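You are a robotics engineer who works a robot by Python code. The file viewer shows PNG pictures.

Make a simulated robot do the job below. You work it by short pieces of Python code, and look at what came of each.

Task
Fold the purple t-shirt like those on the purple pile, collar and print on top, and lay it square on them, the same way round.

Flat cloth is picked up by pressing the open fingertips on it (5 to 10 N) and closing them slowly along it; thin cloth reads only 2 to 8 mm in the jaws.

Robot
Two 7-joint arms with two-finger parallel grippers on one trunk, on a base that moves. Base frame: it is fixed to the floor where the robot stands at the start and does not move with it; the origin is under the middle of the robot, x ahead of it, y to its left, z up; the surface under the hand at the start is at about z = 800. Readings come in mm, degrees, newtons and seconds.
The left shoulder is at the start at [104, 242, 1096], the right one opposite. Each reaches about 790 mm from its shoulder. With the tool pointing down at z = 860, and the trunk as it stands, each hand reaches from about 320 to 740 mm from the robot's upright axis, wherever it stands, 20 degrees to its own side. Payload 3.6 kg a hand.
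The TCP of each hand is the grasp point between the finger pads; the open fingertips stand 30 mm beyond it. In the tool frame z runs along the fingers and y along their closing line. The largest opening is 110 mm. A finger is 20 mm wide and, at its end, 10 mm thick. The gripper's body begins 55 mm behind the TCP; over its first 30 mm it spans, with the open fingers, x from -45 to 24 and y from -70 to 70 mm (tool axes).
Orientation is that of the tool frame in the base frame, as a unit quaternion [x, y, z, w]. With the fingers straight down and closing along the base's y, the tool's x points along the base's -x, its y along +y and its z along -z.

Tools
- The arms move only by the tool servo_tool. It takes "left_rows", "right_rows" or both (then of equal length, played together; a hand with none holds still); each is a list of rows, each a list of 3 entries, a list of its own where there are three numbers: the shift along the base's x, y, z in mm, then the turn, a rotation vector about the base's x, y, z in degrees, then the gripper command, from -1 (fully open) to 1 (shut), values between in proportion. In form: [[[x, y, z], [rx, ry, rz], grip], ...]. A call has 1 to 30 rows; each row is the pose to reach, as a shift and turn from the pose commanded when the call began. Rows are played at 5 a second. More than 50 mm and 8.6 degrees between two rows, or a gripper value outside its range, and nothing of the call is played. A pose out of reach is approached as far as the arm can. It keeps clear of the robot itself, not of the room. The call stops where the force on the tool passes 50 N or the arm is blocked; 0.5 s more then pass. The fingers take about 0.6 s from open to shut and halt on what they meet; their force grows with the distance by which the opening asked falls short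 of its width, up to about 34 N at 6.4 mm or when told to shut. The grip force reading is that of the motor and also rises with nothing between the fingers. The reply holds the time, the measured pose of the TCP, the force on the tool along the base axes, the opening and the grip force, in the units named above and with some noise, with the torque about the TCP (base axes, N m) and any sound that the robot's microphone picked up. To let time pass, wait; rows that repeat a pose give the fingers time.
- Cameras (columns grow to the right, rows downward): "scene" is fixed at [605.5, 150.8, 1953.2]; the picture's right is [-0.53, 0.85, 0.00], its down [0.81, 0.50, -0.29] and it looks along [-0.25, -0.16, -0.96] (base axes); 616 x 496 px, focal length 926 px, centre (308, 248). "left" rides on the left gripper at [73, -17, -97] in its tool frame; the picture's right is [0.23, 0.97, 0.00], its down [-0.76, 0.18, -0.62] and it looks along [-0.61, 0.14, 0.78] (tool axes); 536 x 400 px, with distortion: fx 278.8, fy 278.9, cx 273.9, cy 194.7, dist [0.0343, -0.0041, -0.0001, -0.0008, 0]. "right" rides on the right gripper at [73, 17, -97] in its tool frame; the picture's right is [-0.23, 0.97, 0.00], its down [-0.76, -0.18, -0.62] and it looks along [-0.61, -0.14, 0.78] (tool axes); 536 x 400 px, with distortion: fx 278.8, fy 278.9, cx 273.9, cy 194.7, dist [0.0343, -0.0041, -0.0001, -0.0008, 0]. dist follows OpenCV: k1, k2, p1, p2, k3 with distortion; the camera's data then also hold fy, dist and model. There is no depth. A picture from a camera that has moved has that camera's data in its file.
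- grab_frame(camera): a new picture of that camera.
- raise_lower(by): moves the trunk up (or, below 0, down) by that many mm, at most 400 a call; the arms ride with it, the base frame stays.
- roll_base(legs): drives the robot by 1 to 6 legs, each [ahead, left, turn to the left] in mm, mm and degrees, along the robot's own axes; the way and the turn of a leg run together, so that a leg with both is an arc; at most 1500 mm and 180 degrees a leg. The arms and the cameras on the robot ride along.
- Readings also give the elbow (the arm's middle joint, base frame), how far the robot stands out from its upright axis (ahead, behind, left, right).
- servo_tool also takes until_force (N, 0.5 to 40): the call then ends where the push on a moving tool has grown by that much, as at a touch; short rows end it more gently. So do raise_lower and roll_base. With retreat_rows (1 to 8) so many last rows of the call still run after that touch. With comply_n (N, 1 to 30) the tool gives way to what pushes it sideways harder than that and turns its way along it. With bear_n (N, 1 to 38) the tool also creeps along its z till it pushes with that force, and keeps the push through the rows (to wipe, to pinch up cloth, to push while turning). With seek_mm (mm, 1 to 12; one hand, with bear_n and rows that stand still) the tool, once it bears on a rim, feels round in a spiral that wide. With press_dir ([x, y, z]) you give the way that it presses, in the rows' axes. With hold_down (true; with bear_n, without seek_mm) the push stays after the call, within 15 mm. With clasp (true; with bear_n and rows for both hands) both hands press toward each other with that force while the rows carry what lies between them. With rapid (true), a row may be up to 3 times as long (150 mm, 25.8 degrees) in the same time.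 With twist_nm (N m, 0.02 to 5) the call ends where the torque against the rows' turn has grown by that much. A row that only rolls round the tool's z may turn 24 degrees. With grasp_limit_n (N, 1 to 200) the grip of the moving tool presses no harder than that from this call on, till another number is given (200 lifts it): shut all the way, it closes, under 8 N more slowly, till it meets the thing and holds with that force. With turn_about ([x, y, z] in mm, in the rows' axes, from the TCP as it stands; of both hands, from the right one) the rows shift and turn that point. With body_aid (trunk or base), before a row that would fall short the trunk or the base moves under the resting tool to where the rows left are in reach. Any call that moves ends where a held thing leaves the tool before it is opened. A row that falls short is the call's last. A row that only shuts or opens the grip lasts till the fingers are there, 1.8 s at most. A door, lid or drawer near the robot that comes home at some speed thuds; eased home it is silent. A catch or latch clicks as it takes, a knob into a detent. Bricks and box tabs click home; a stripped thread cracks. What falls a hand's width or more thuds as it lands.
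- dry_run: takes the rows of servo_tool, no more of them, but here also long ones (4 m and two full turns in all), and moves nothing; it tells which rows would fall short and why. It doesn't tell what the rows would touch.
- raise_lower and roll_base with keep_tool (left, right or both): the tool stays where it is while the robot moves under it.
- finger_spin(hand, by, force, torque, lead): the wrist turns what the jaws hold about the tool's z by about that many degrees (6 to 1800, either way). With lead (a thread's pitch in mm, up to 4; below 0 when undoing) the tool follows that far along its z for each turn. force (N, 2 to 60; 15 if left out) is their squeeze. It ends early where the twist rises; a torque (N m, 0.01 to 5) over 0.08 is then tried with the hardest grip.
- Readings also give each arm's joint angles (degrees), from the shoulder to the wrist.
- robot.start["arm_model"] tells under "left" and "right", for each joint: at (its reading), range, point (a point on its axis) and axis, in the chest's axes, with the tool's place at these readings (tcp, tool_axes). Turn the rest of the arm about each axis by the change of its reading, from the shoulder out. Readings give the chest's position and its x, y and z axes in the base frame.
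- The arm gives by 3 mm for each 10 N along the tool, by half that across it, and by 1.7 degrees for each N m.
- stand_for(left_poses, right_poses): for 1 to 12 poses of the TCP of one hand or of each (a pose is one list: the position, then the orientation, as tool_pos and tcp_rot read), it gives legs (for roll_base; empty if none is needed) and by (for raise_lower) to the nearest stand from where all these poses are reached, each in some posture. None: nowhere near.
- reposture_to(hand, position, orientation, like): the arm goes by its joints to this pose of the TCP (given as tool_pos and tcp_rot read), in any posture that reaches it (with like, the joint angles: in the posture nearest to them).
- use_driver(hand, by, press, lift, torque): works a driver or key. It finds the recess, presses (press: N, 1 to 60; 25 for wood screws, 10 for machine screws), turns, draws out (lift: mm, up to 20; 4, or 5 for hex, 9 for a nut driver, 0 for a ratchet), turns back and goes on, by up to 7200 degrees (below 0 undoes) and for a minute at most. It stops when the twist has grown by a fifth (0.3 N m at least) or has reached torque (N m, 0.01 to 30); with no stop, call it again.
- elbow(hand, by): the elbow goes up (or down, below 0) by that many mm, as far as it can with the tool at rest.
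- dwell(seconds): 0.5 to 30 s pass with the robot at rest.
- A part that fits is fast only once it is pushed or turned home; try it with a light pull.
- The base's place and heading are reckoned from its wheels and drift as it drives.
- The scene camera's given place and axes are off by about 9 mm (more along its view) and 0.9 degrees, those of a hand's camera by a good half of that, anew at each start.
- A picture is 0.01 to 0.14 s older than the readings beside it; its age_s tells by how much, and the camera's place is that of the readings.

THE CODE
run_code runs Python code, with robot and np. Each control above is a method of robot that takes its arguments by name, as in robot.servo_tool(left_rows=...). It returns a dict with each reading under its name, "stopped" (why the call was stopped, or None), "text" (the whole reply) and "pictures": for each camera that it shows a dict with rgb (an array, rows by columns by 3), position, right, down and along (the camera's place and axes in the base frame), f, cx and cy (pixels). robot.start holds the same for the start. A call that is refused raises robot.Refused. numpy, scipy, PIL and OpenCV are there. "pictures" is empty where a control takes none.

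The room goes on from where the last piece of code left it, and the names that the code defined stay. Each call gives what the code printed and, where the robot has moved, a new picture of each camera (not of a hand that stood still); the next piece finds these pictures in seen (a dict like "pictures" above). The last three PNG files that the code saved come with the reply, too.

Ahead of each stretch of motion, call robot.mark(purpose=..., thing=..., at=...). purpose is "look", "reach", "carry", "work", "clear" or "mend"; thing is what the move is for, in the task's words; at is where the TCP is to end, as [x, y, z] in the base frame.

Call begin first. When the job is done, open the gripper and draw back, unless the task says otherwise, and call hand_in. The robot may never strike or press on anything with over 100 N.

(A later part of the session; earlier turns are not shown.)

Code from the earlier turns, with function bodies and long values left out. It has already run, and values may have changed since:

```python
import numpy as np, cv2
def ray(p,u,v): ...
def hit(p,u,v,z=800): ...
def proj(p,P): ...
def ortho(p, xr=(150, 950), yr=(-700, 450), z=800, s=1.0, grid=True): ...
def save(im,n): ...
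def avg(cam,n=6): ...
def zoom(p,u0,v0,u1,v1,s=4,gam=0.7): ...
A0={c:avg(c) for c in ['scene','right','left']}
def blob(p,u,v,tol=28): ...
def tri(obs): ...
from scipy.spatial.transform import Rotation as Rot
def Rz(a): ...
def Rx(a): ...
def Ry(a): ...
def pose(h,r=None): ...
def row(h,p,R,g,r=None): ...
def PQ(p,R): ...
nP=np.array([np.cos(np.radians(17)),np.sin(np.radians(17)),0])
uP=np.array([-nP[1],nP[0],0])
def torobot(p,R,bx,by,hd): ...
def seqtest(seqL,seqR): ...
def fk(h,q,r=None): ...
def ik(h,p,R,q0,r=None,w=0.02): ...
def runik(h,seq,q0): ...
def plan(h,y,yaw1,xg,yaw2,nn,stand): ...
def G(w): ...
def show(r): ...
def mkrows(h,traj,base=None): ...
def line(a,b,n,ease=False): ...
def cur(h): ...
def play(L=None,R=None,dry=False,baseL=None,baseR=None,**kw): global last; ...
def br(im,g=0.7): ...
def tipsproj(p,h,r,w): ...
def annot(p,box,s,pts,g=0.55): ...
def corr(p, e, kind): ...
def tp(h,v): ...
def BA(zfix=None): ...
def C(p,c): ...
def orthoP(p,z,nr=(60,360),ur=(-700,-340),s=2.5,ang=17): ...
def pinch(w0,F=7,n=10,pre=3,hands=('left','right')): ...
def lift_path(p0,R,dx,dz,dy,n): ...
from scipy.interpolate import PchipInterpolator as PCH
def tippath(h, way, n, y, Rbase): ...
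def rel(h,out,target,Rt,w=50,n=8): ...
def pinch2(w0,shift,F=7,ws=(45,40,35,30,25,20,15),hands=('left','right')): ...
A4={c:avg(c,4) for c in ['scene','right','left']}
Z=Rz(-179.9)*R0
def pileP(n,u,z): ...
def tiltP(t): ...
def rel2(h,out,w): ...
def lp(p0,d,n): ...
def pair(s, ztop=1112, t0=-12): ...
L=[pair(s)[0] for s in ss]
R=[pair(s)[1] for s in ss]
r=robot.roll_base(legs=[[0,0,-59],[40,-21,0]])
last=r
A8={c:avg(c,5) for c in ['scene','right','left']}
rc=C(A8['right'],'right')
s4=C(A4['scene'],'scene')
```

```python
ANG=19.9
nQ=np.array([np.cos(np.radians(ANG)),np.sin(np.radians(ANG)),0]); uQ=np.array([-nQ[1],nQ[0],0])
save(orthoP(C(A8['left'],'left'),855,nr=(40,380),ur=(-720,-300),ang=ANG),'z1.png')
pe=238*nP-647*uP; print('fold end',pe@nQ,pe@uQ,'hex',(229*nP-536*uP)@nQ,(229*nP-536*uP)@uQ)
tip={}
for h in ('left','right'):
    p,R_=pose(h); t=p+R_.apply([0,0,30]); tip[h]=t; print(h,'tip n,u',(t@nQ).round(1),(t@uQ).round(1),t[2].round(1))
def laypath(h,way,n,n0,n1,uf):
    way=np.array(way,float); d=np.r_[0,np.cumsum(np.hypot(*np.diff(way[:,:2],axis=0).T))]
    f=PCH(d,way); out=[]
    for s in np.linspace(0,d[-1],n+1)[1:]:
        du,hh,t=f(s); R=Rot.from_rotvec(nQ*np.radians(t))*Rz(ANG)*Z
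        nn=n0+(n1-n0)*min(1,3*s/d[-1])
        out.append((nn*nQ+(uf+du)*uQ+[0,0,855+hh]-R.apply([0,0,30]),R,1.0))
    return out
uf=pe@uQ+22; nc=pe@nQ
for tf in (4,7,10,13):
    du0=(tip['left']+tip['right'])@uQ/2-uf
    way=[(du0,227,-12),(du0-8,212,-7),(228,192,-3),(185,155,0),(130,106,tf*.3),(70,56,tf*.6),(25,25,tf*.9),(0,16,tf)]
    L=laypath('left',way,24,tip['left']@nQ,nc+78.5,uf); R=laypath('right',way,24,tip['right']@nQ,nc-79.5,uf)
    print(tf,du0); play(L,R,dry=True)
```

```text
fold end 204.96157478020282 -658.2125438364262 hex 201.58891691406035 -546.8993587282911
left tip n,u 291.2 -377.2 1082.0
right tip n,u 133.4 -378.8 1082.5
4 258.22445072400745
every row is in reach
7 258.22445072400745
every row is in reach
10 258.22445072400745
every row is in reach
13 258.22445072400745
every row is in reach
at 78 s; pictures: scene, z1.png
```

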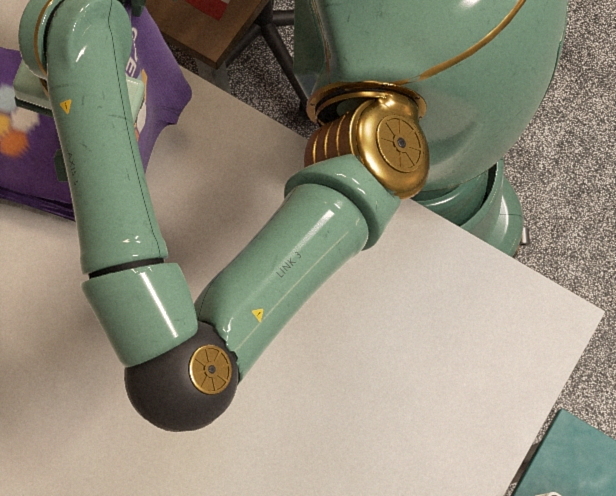

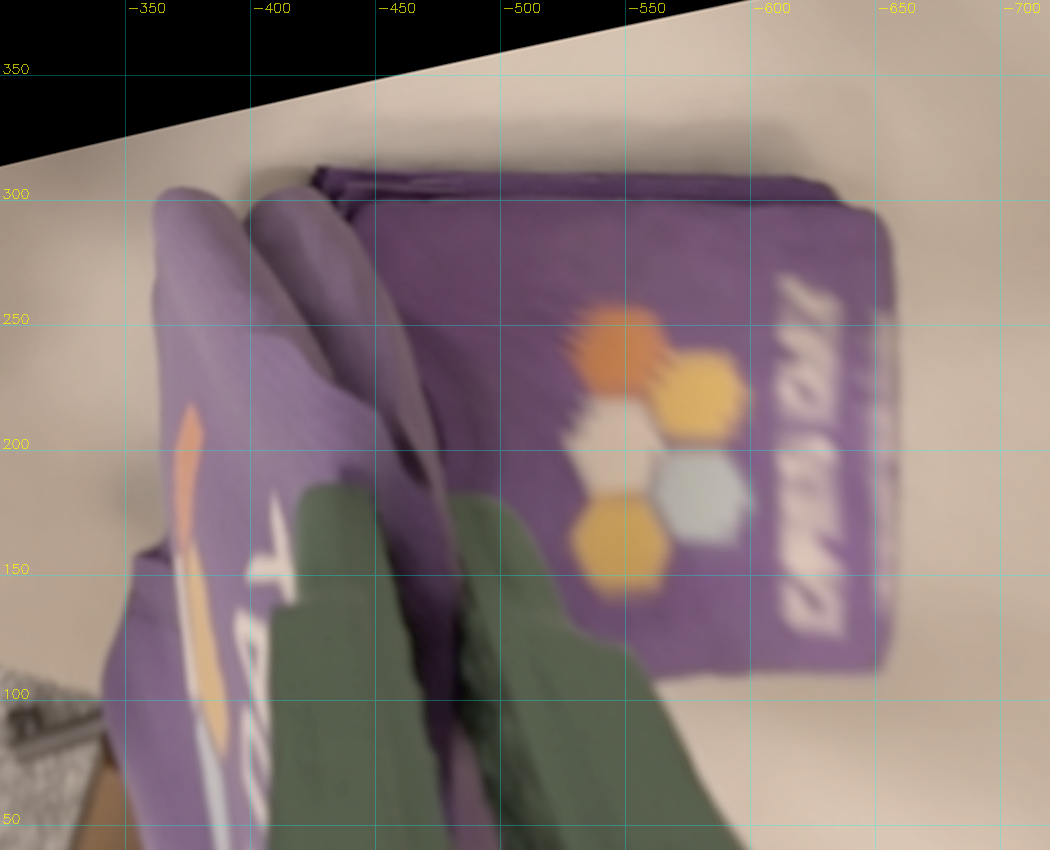

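```python
def laypath(h,way,n,n0,n1,uf,k=8):
    way=np.array(way,float); d=np.r_[0,np.cumsum(np.hypot(*np.diff(way[:,:2],axis=0).T))]
    f=PCH(d,way); out=[]
    for s in np.linspace(0,d[-1],n+1)[1:]:
        du,hh,t=f(s); R=Rot.from_rotvec(nQ*np.radians(t))*Rz(ANG)*Z
        nn=n0+(n1-n0)*min(1,k*s/d[-1])
        out.append((nn*nQ+(uf+du)*uQ+[0,0,855+hh]-R.apply([0,0,30]),R,1.0))
    return out
tf=13; uf=-637
way=[(259,227,-12),(252,213,-7),(230,192,-3),(185,154,0),(130,105,tf*.3),(70,56,tf*.6),(25,25,tf*.9),(0,16,tf)]
LL=laypath('left',way,26,291.2,284.5,uf); RR=laypath('right',way,26,133.4,127,uf)
robot.mark(purpose='carry',thing='folded purple t-shirt: lay it on the purple pile',at=list(map(float,LL[-1][0])))
r=play(LL[:16],RR[:16])
```

```text
left [ 448.  -402.8  971.4] z-axis [-0.037  0.083 -0.996] x-axis [ 0.94  0.34 -0.01] F [-0.3, -0.1, -0.4] w 7.4 ff 10.8 q [ 114.   32.  -92.   89.  142. -119.   -7.]
right [ 299.9 -456.4  970.7] z-axis [-0.031  0.084 -0.996] x-axis [ 0.94  0.34 -0.  ] F [0.2, 0.2, -0.1] w 8.3 ff 14.6 q [ 112.    9.  -89.   82. -115.  114.  -40.]
stopped None t 81.3 chest [53.3, -114.5, 1099.7]
at 81 s; pictures: scene, right, left
```

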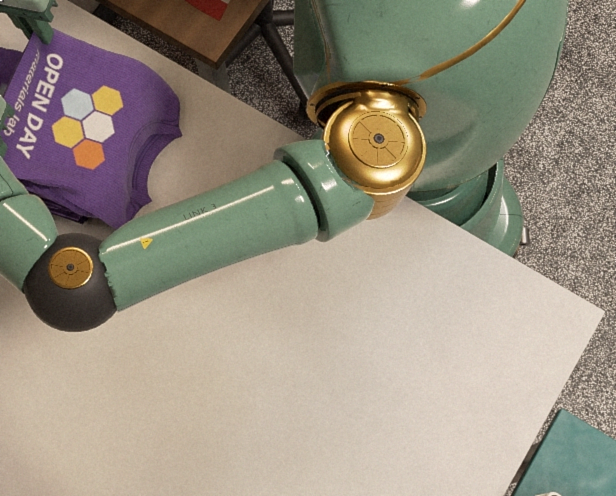

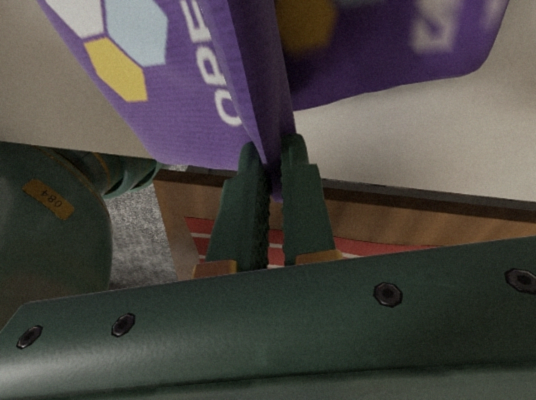

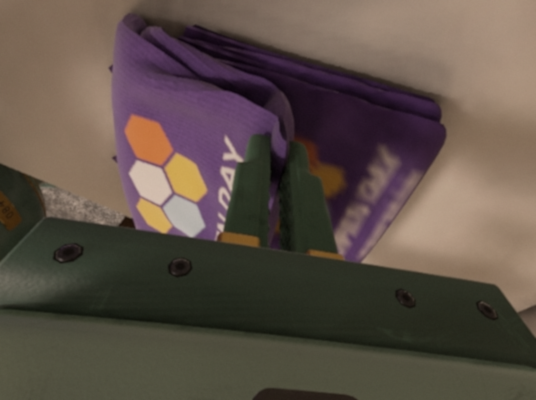

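```python
A9={c:avg(c,5) for c in ['scene','right','left']}; r9=last
save(orthoP(C(A9['left'],'left'),855,nr=(40,380),ur=(-720,-300),ang=ANG),'z1.png')
save(orthoP(C(A9['right'],'right'),855,nr=(0,240),ur=(-720,-300),ang=ANG),'z2.png')
save(orthoP(C(A9['scene'],'scene'),860,nr=(40,380),ur=(-720,-300),ang=17),'z3.png')
```

```text
at 82 s; pictures: z1.png, z2.png, z3.png
```

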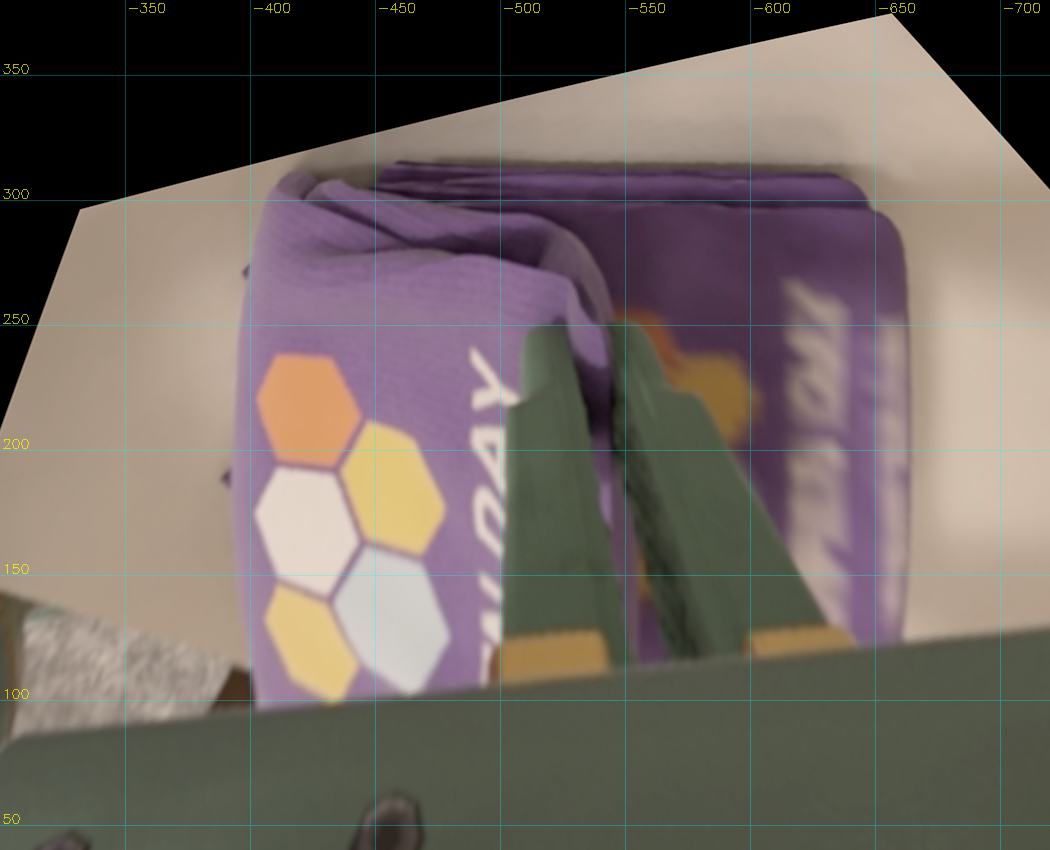

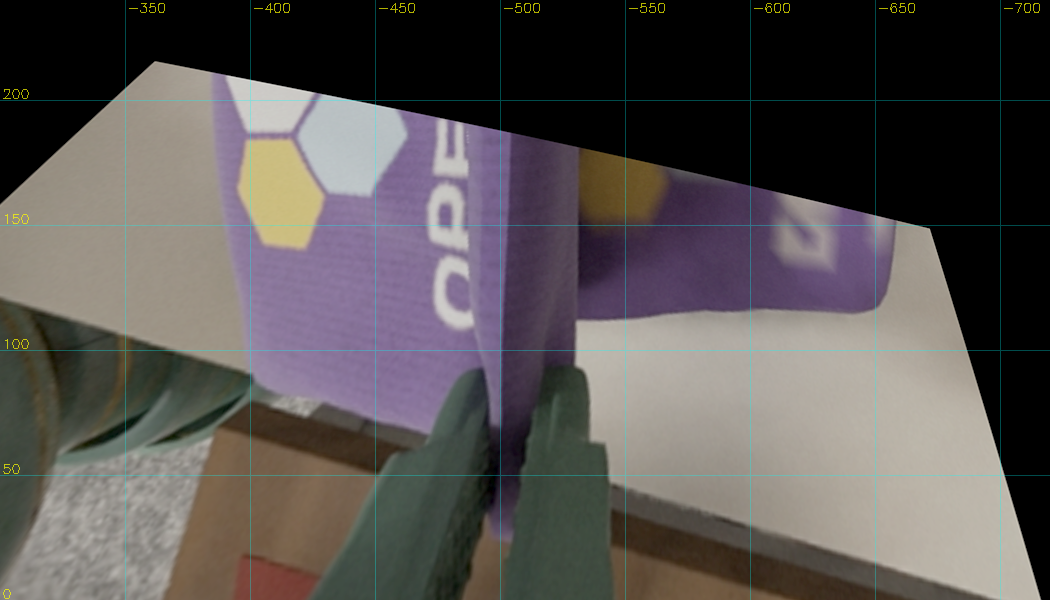

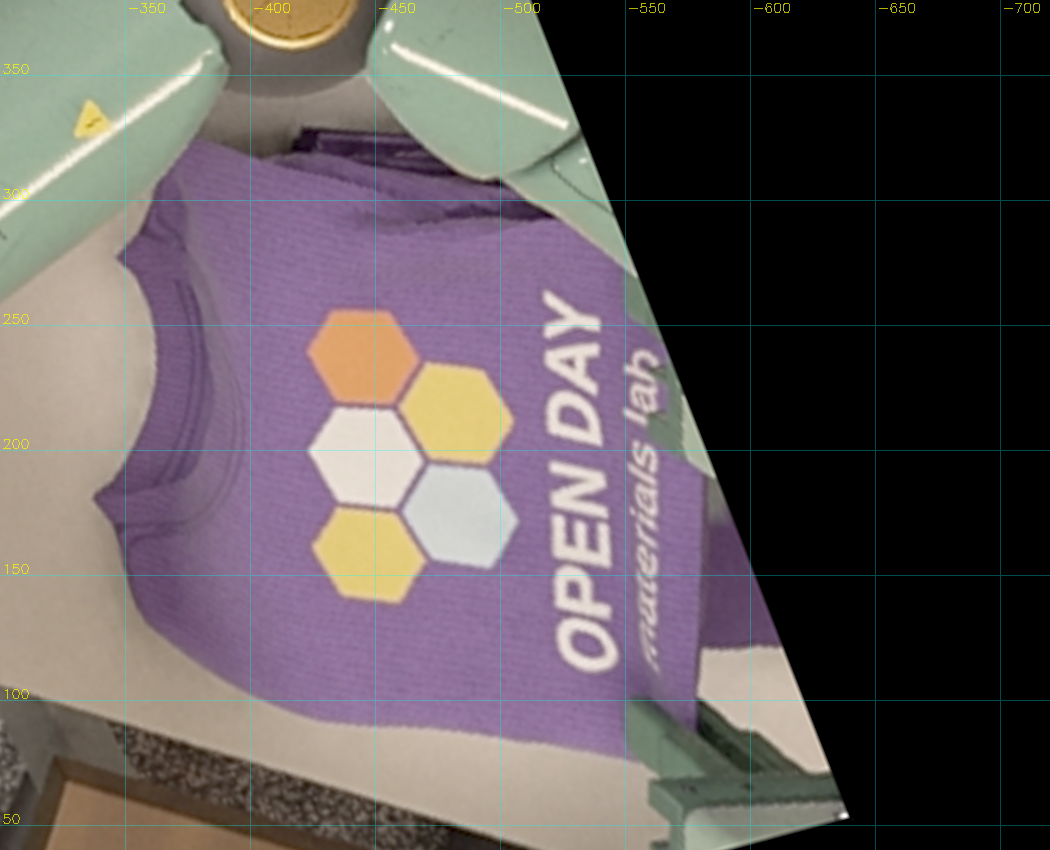

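```python
way2=[(102,81,5),(70,56,8),(25,27,11.7),(-2,19,13)]
LL=laypath('left',way2,12,284.5,284,uf); RR=laypath('right',way2,12,127,126.5,uf)
if 'every' in play(LL,RR,dry=True): r=play(LL,RR)
```

```text
left hand would fall short: row 12 (row 12: the arm is stretched; short by 4.0 mm and 0.0 degrees; the last pose is in reach with the trunk moved by -150.0 mm; with body_aid the robot looks for a place from which the rows are in reach)
at 82 s; pictures: scene
```

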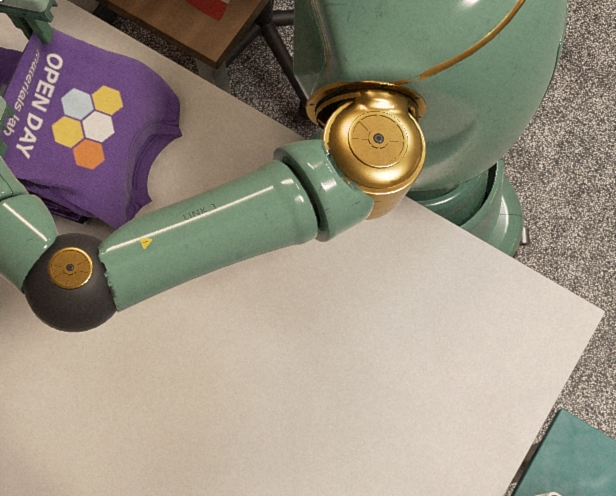

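```python
way2=[(102,81,5),(70,56,6),(25,27,7.5),(-2,19,8)]
LL=laypath('left',way2,12,284.5,284,uf-1); RR=laypath('right',way2,12,127,126.5,uf+1)
if 'every' in play(LL,RR,dry=True): r=play(LL,RR)
```

```text
every row is in reach
left [ 486.  -508.   904.7] z-axis [-0.041  0.131 -0.991] x-axis [0.94 0.34 0.01] F [-1.1, 0.7, 2.9] w 7.4 ff 11.7 q [ 103.    6.  -89.   37.  132. -121.  -32.]
right [ 337.6 -559.6  906.9] z-axis [-0.046  0.136 -0.99 ] x-axis [0.94 0.34 0.  ] F [-0.5, 2.1, 6.3] w 8.6 ff 16.9 q [ 106.   -1.  -95.   44. -114.  112.  -67.]
stopped None t 84.6 chest [52.7, -113.6, 1100.3]
at 85 s; pictures: scene, right, left
```

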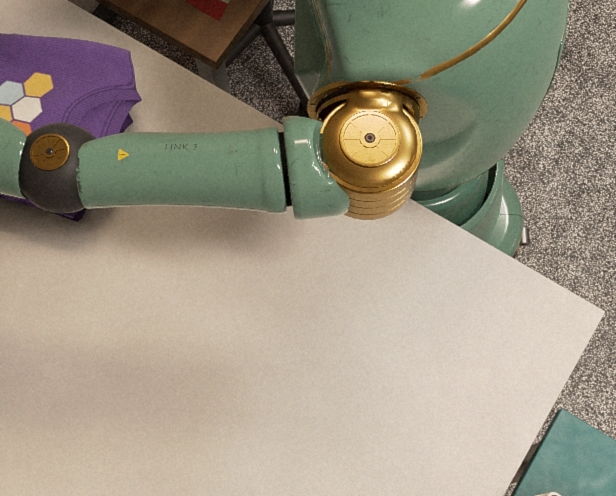

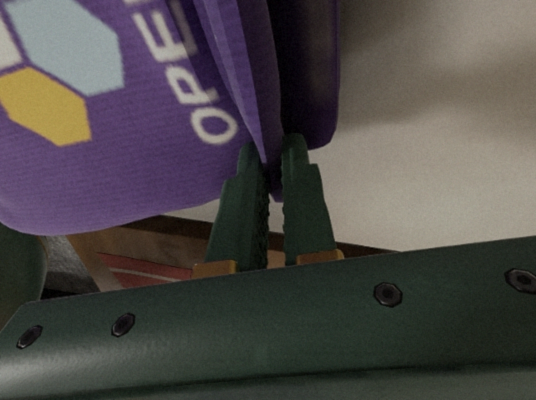

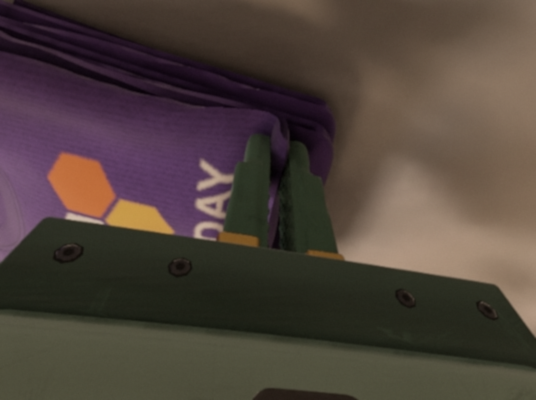

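```python
A10={c:avg(c,5) for c in ['scene','right','left']}; r10=last
save(orthoP(C(A10['left'],'left'),868,nr=(140,380),ur=(-720,-380),ang=ANG,s=3),'z1.png')
save(orthoP(C(A10['right'],'right'),868,nr=(40,240),ur=(-720,-380),ang=ANG,s=3),'z2.png')
sA=C(A10['scene'],'scene')
a=orthoP(sA,870,nr=(60,360),ur=(-640,-340),ang=17,s=2); b=orthoP(C(A4['scene'],'scene'),855,nr=(60,360),ur=(-640,-340),ang=17,s=2)
save(np.hstack([a,b]),'z3.png')
for h in ('left','right'):
    p,R_=pose(h); t=p+R_.apply([0,0,30]); print(h,'tip n,u',(t@nQ).round(1),(t@uQ).round(1),t[2].round(1))
```

```text
left tip n,u 284.2 -639.0 875.0
right tip n,u 127.1 -636.8 877.2
at 85 s; pictures: z1.png, z2.png, z3.png
```

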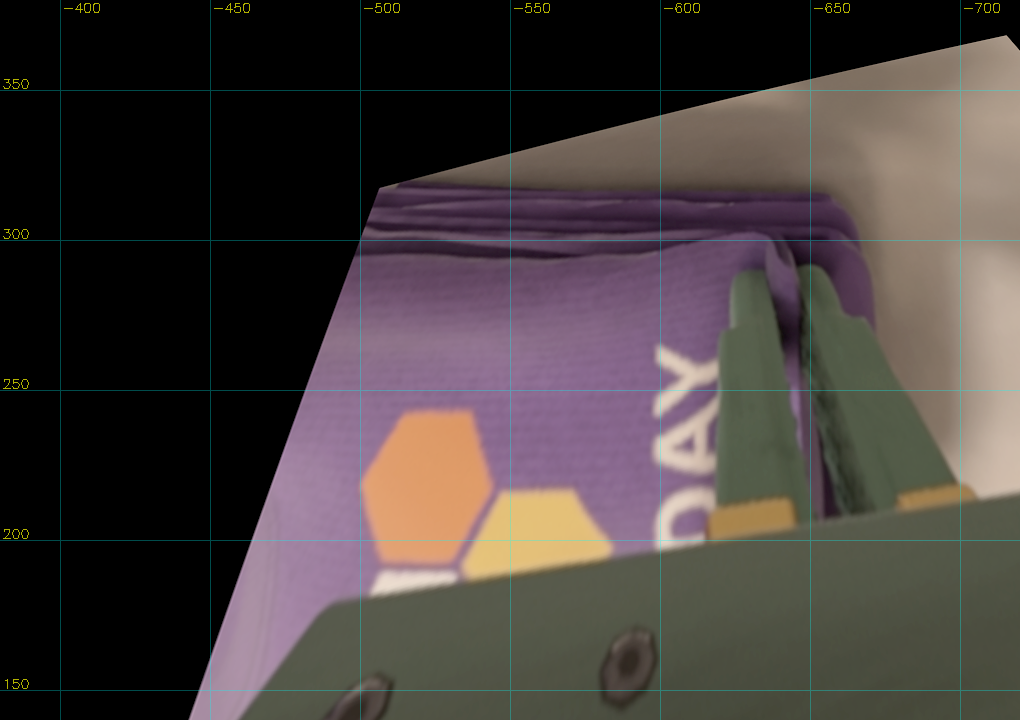

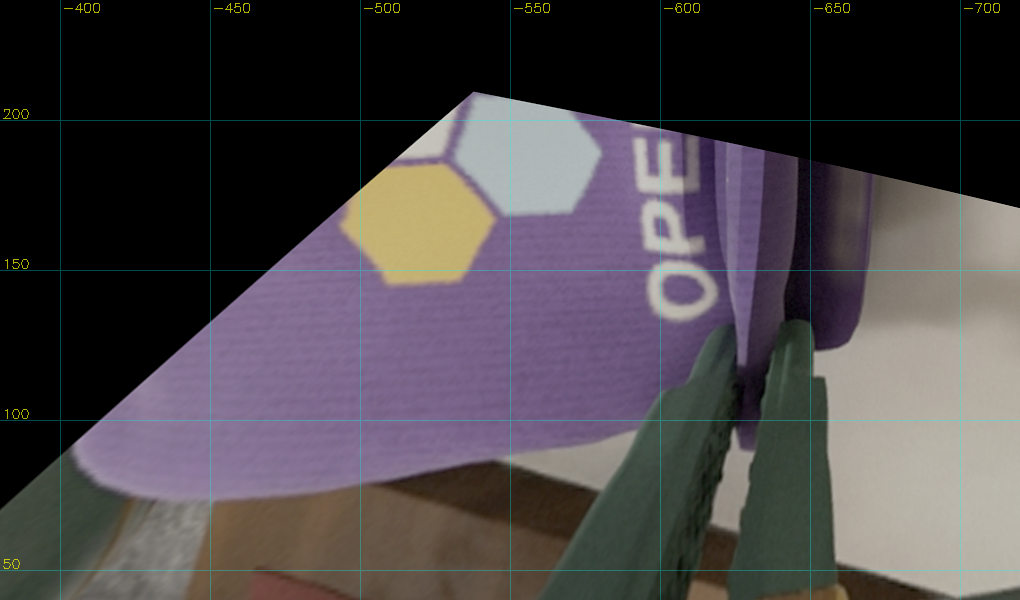

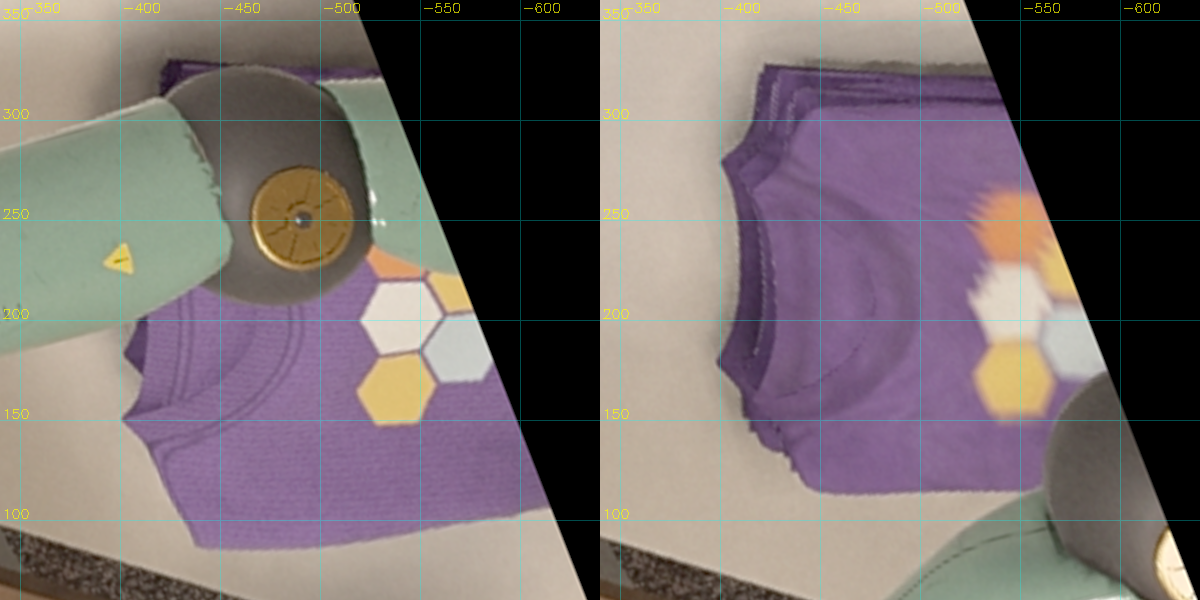

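```python
def tp2(n,u,z,t,a=0):
    R=Rz(a)*Rot.from_rotvec(nQ*np.radians(t))*Rz(ANG)*Z
    return (n*nQ+u*uQ+[0,0,z]-R.apply([0,0,30]),R,1.0)
LL=[tp2(284.5,-639.5,881,7),tp2(285.5,-643,883,6,-.5),tp2(286.5,-647,883,5,-1),tp2(287,-650,881,4.5,-1.5)]
RR=[tp2(127.5,-637,882,7),tp2(128.5,-639.5,884,6,-.5),tp2(129.5,-642,884,5,-1),tp2(130,-644,882,4.5,-1.5)]
if 'every' in play(LL,RR,dry=True):
    robot.mark(purpose='carry',thing='folded purple t-shirt: square it on the purple pile',at=list(map(float,LL[-1][0])))
    r=play(LL,RR)
    A11={c:avg(c,5) for c in ['scene','right','left']}
    save(orthoP(C(A11['left'],'left'),868,nr=(140,380),ur=(-720,-380),ang=ANG,s=3),'z1.png')
    save(orthoP(C(A11['right'],'right'),868,nr=(40,240),ur=(-720,-380),ang=ANG,s=3),'z2.png')
    a=orthoP(C(A11['scene'],'scene'),887,nr=(60,360),ur=(-640,-340),ang=17,s=2)
    save(np.hstack([a,b]),'z3.png')
```

```text
every row is in reach
left [ 492.6 -516.3  909.8] z-axis [-0.023  0.077 -0.997] x-axis [0.95 0.32 0.  ] F [-1.2, 0.4, 0.1] w 7.4 ff 11.0 q [ 103.    7.  -88.   38.  129. -118.  -35.]
right [ 342.8 -564.5  910. ] z-axis [-0.026  0.073 -0.997] x-axis [ 0.95  0.32 -0.  ] F [-0.6, 0.7, 2.2] w 8.3 ff 15.1 q [ 106.   -1.  -95.   46. -116.  110.  -63.]
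stopped None t 85.9 chest [53.3, -114.1, 1100.0]
at 88 s; pictures: scene, right, left, z1.png, z2.png, z3.png
```

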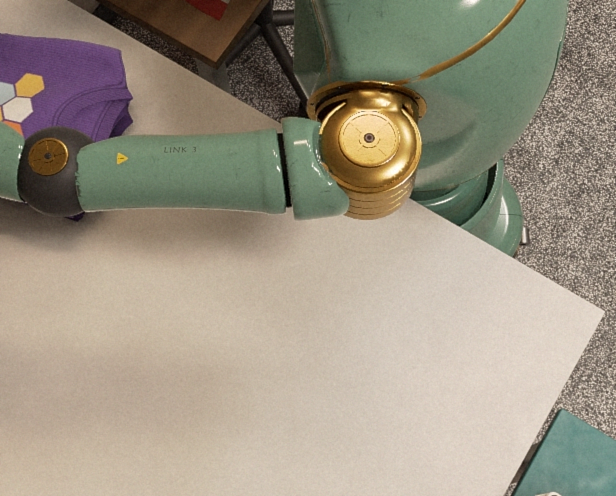

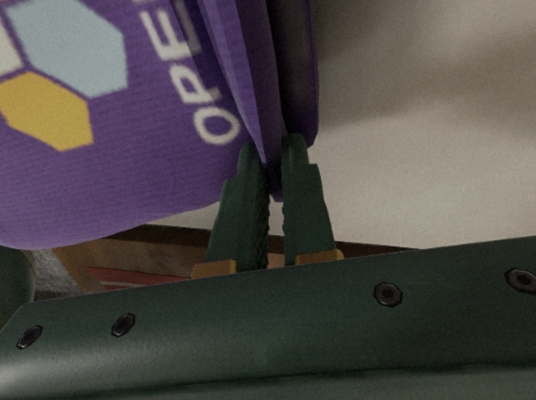

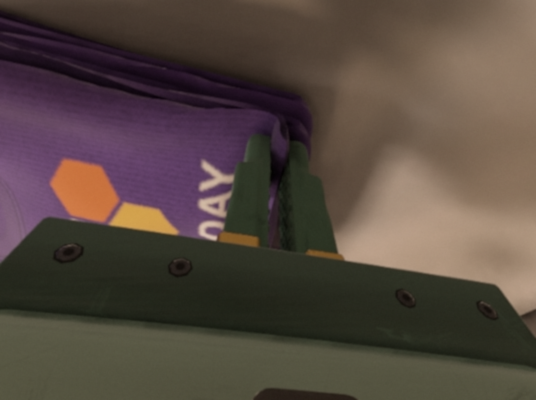

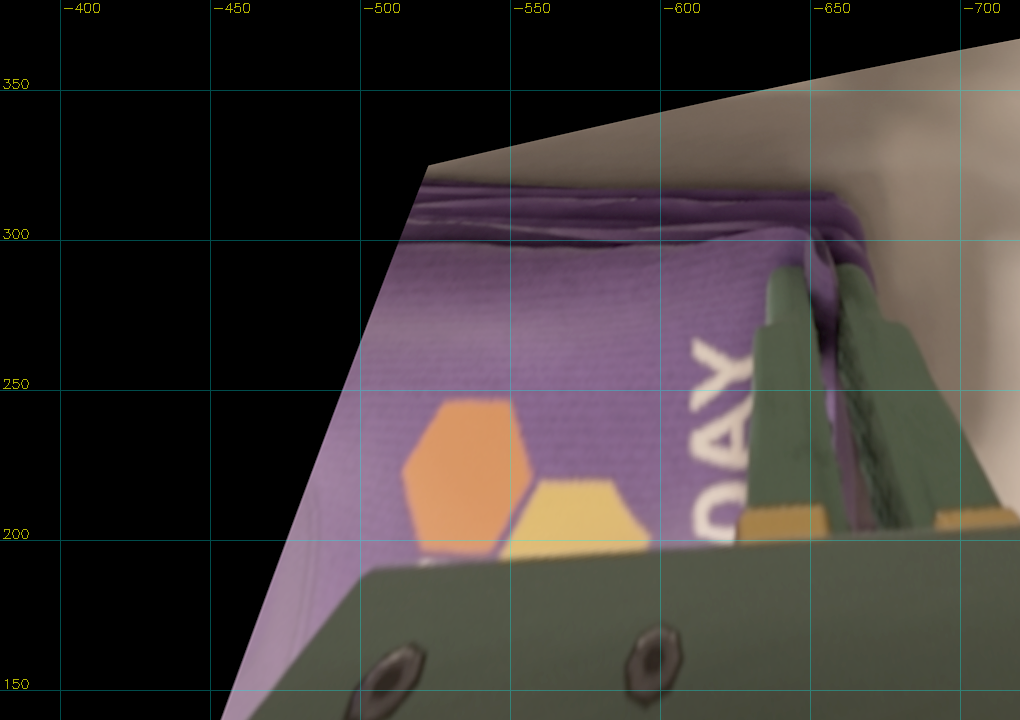

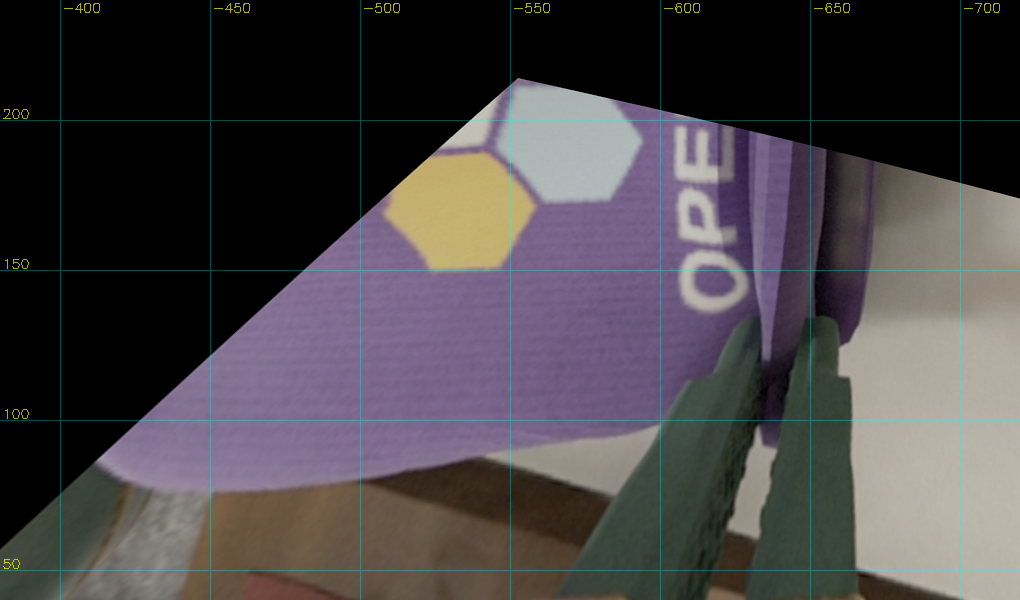

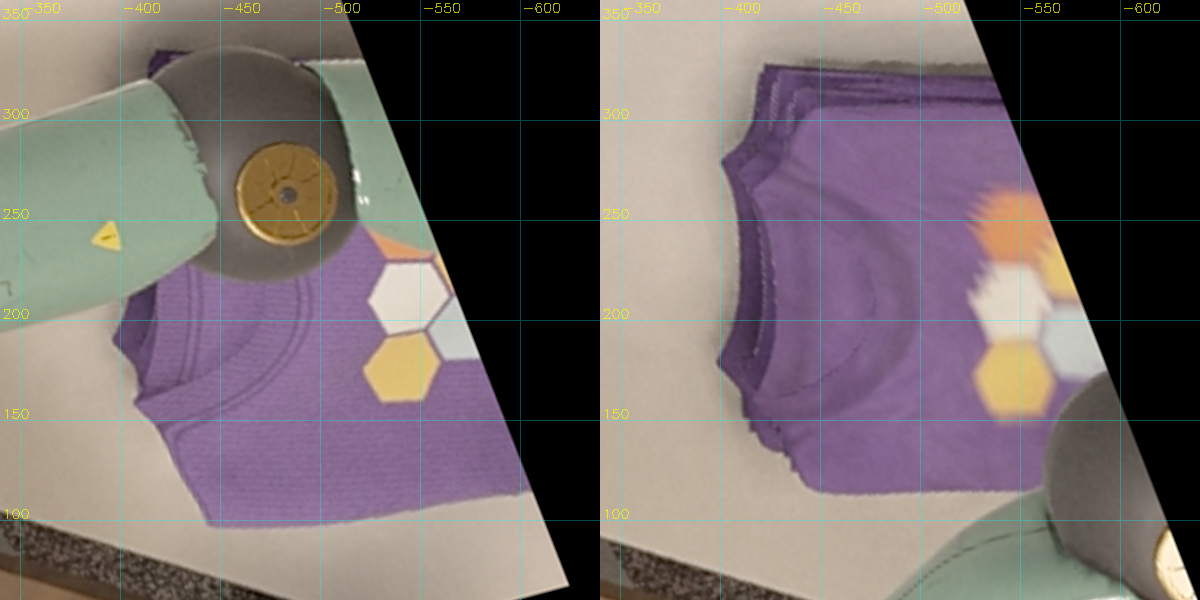

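```python
def rel3(h):
    p,R=pose(h); o=-uQ
    return [(p+o*3+[0,0,2],R,G(20)),(p+o*6+[0,0,7],R,G(34)),(p+o*6+[0,0,9],R,G(34)),(p+o*8+[0,0,28],R,G(42)),(p+o*2+[0,0,58],R,G(50))]
L=rel3('left'); R=rel3('right')
QL=Rz(ANG)*Z
L+=line(L[-1],(345*nQ-500*uQ+[0,0,1060],QL,G(110)),9,True)
R+=line(R[-1],(105*nQ-560*uQ+[0,0,1060],QL,G(110)),9,True)
if 'every' in play(L,R,dry=True):
    robot.mark(purpose='clear',thing='folded purple t-shirt on the purple pile',at=list(map(float,L[-1][0])))
    r=play(L,R)
```

```text
every row is in reach
left [ 494.8 -352.8 1060. ] z-axis [-0.006 -0.001 -1.   ] x-axis [ 0.94  0.34 -0.01] F [0.1, 0.0, 0.1] w 110.1 ff 0.0 q [ 124.   43.  -90.   93.  152. -128.   -7.]
right [ 289.5 -490.7 1059.6] z-axis [ 0.002  0.002 -1.   ] x-axis [0.94 0.34 0.  ] F [0.2, -0.2, 0.0] w 110.1 ff 0.1 q [ 123.   11.  -89.   78. -115.  122.  -50.]
stopped None t 91.1 chest [53.6, -114.2, 1099.7]
at 91 s; pictures: scene, right, left
```

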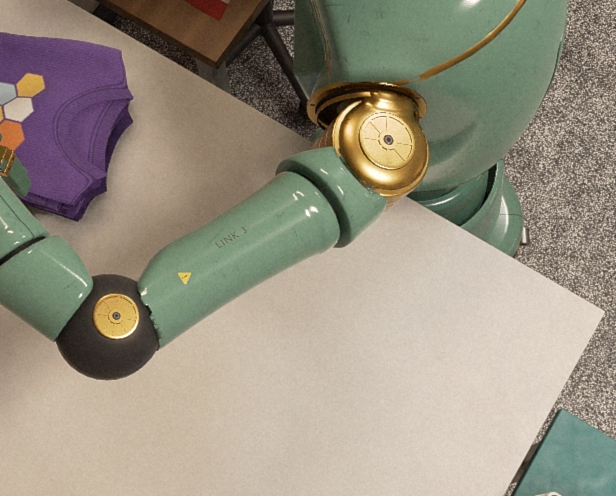

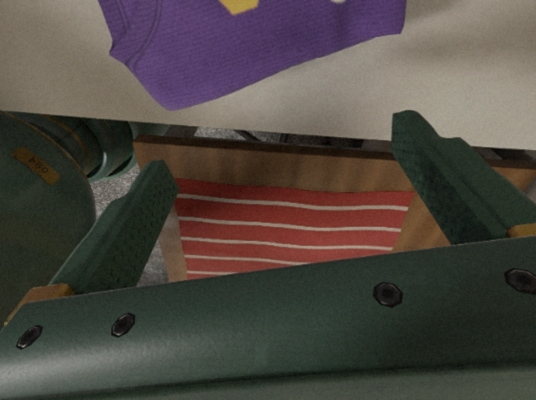

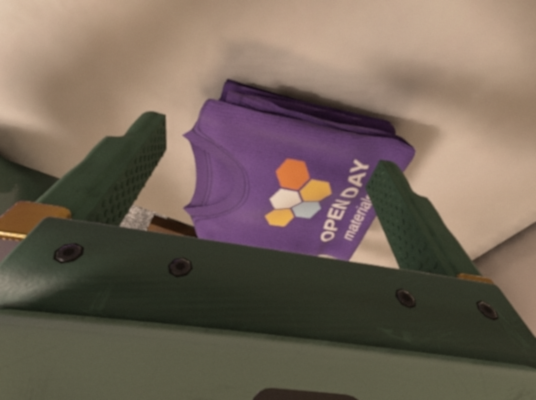

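```python
A12={c:avg(c,5) for c in ['scene','right','left']}; r12=last
lc=C(A12['left'],'left'); rc=C(A12['right'],'right'); sC=C(A12['scene'],'scene')
def nu(P,told=True):
    a,b=(nQ,uQ) if told else (nP,uP)
    return np.round([P@a,P@b,P[2]],1)
save(np.hstack([orthoP(lc,885,nr=(60,360),ur=(-720,-360),ang=ANG,s=2),orthoP(rc,885,nr=(60,360),ur=(-720,-360),ang=ANG,s=2)]),'z1.png')
save(np.hstack([orthoP(sC,885,nr=(60,360),ur=(-640,-340),ang=17,s=2),orthoP(C(A4['scene'],'scene'),855,nr=(60,360),ur=(-640,-340),ang=17,s=2)]),'z2.png')
save(zoom(A12['left'],165,60,435,275,4,0.6),'z3.png')
```

```text
at 91 s; pictures: z1.png, z2.png, z3.png
```

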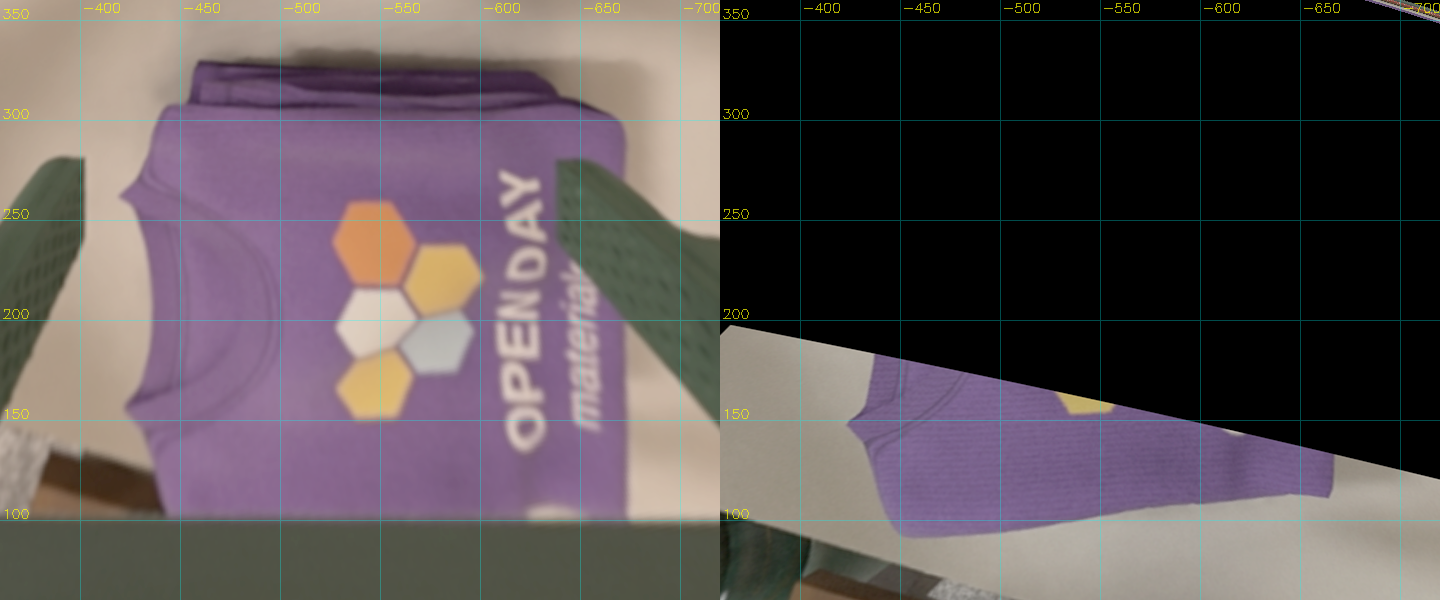

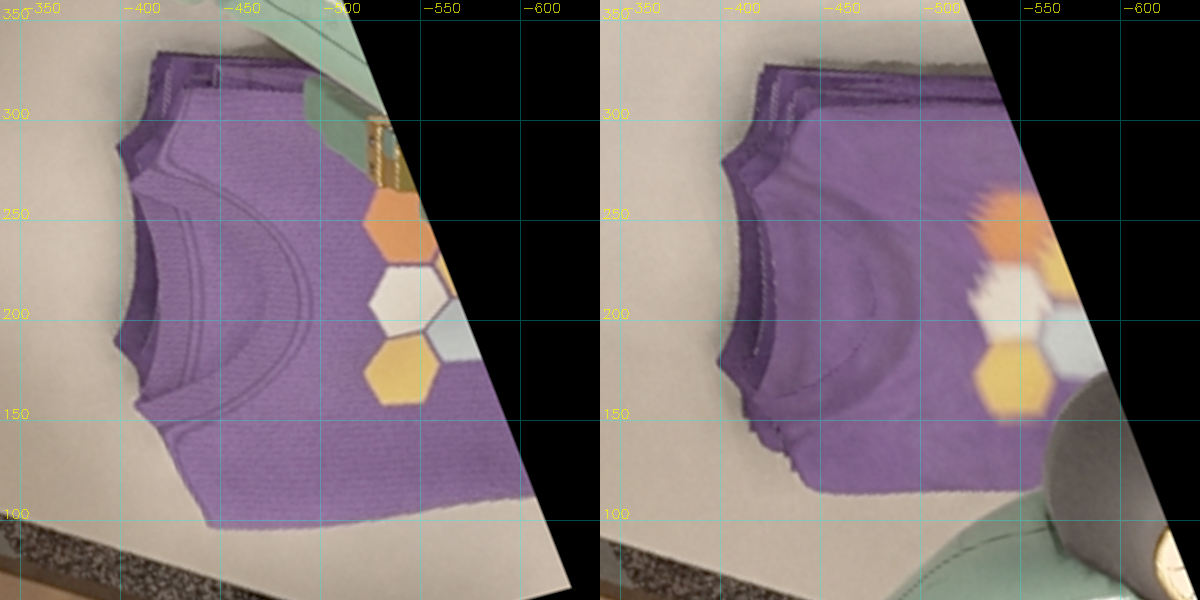

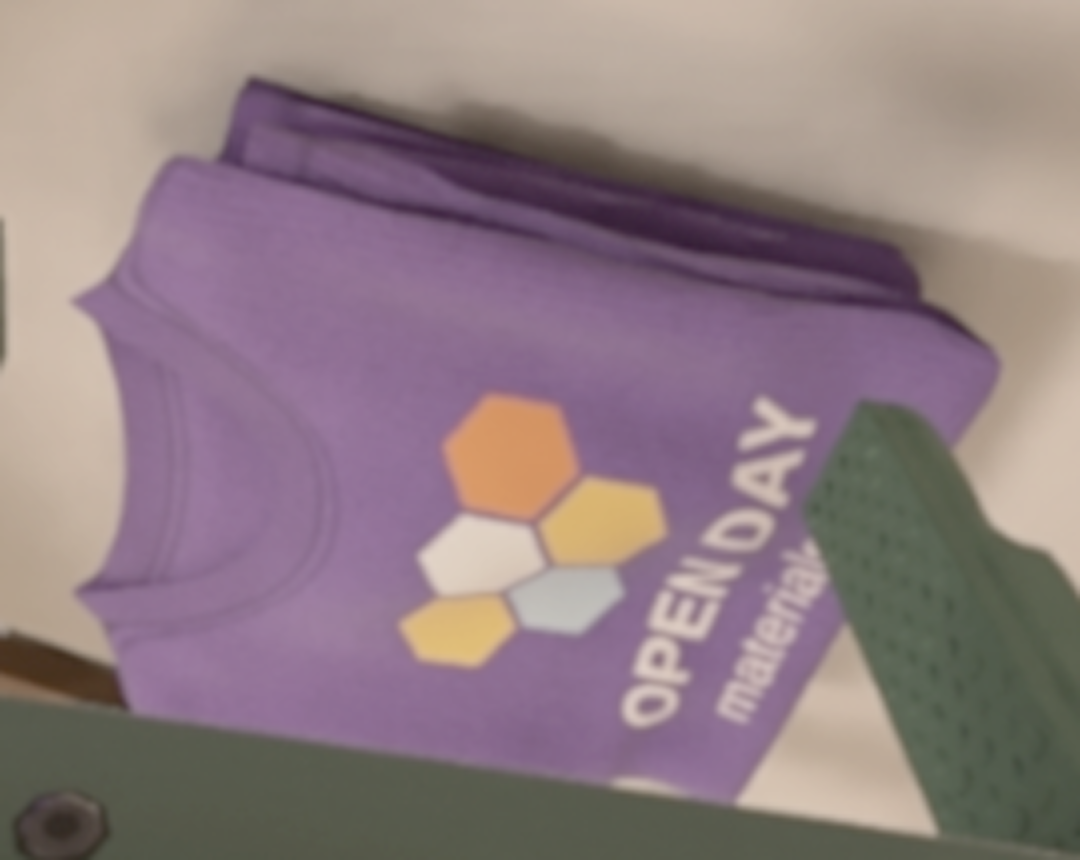

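```python
a=annot(A0['scene'],(40,160,140,240),6,[]); b=annot(A12['scene'],(40,160,140,240),6,[])
save(np.hstack([a,b]),'z1.png')
a=zoom(A4['scene'],120,0,340,140,3,0.6); b=zoom(A12['scene'],120,0,340,140,3,0.6)
save(np.hstack([a,b]),'z2.png')
print('bottom corner before',nu(hit(sC,82.5,223.5,806),False),'now',nu(hit(sC,78,220.7,806),False))
show(last)
```

```text
bottom corner before [ 314.7 -439.3  806. ] now [ 312.6 -446.3  806. ]
left [ 494.8 -352.8 1060. ] z-axis [-0.006 -0.001 -1.   ] x-axis [ 0.94  0.34 -0.01] F [0.1, 0.0, 0.1] w 110.1 ff 0.0 q [ 124.   43.  -90.   93.  152. -128.   -7.]
right [ 289.5 -490.7 1059.6] z-axis [ 0.002  0.002 -1.   ] x-axis [0.94 0.34 0.  ] F [0.2, -0.2, 0.0] w 110.1 ff 0.1 q [ 123.   11.  -89.   78. -115.  122.  -50.]
stopped None t 91.1 chest [53.6, -114.2, 1099.7]
at 91 s; pictures: z1.png, z2.png
```

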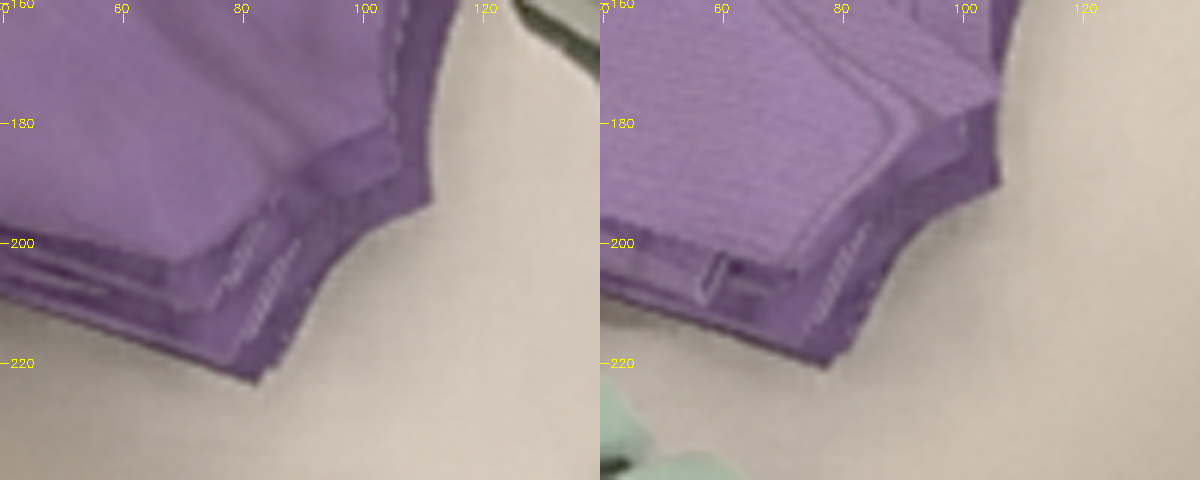

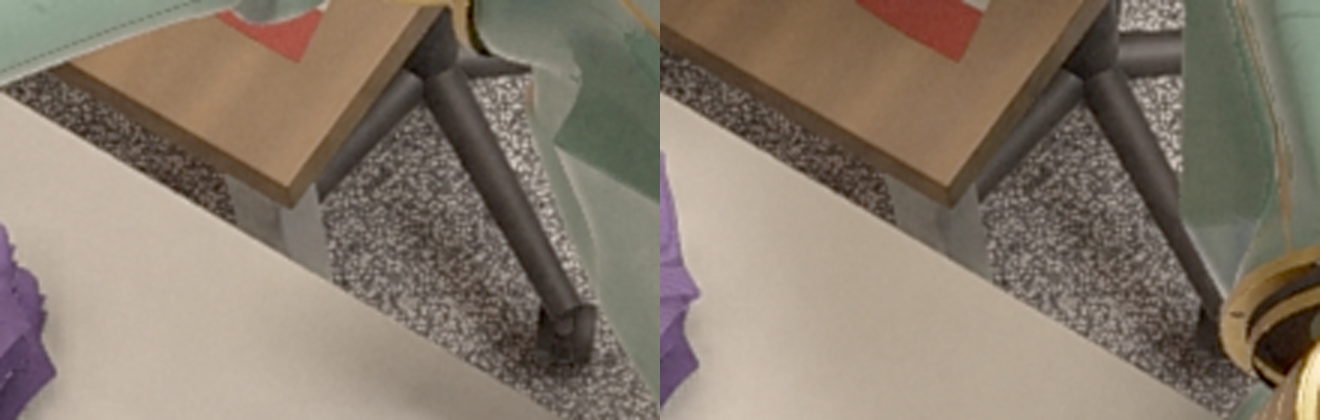

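Request:
hand_in()

```text
Handed in.
```

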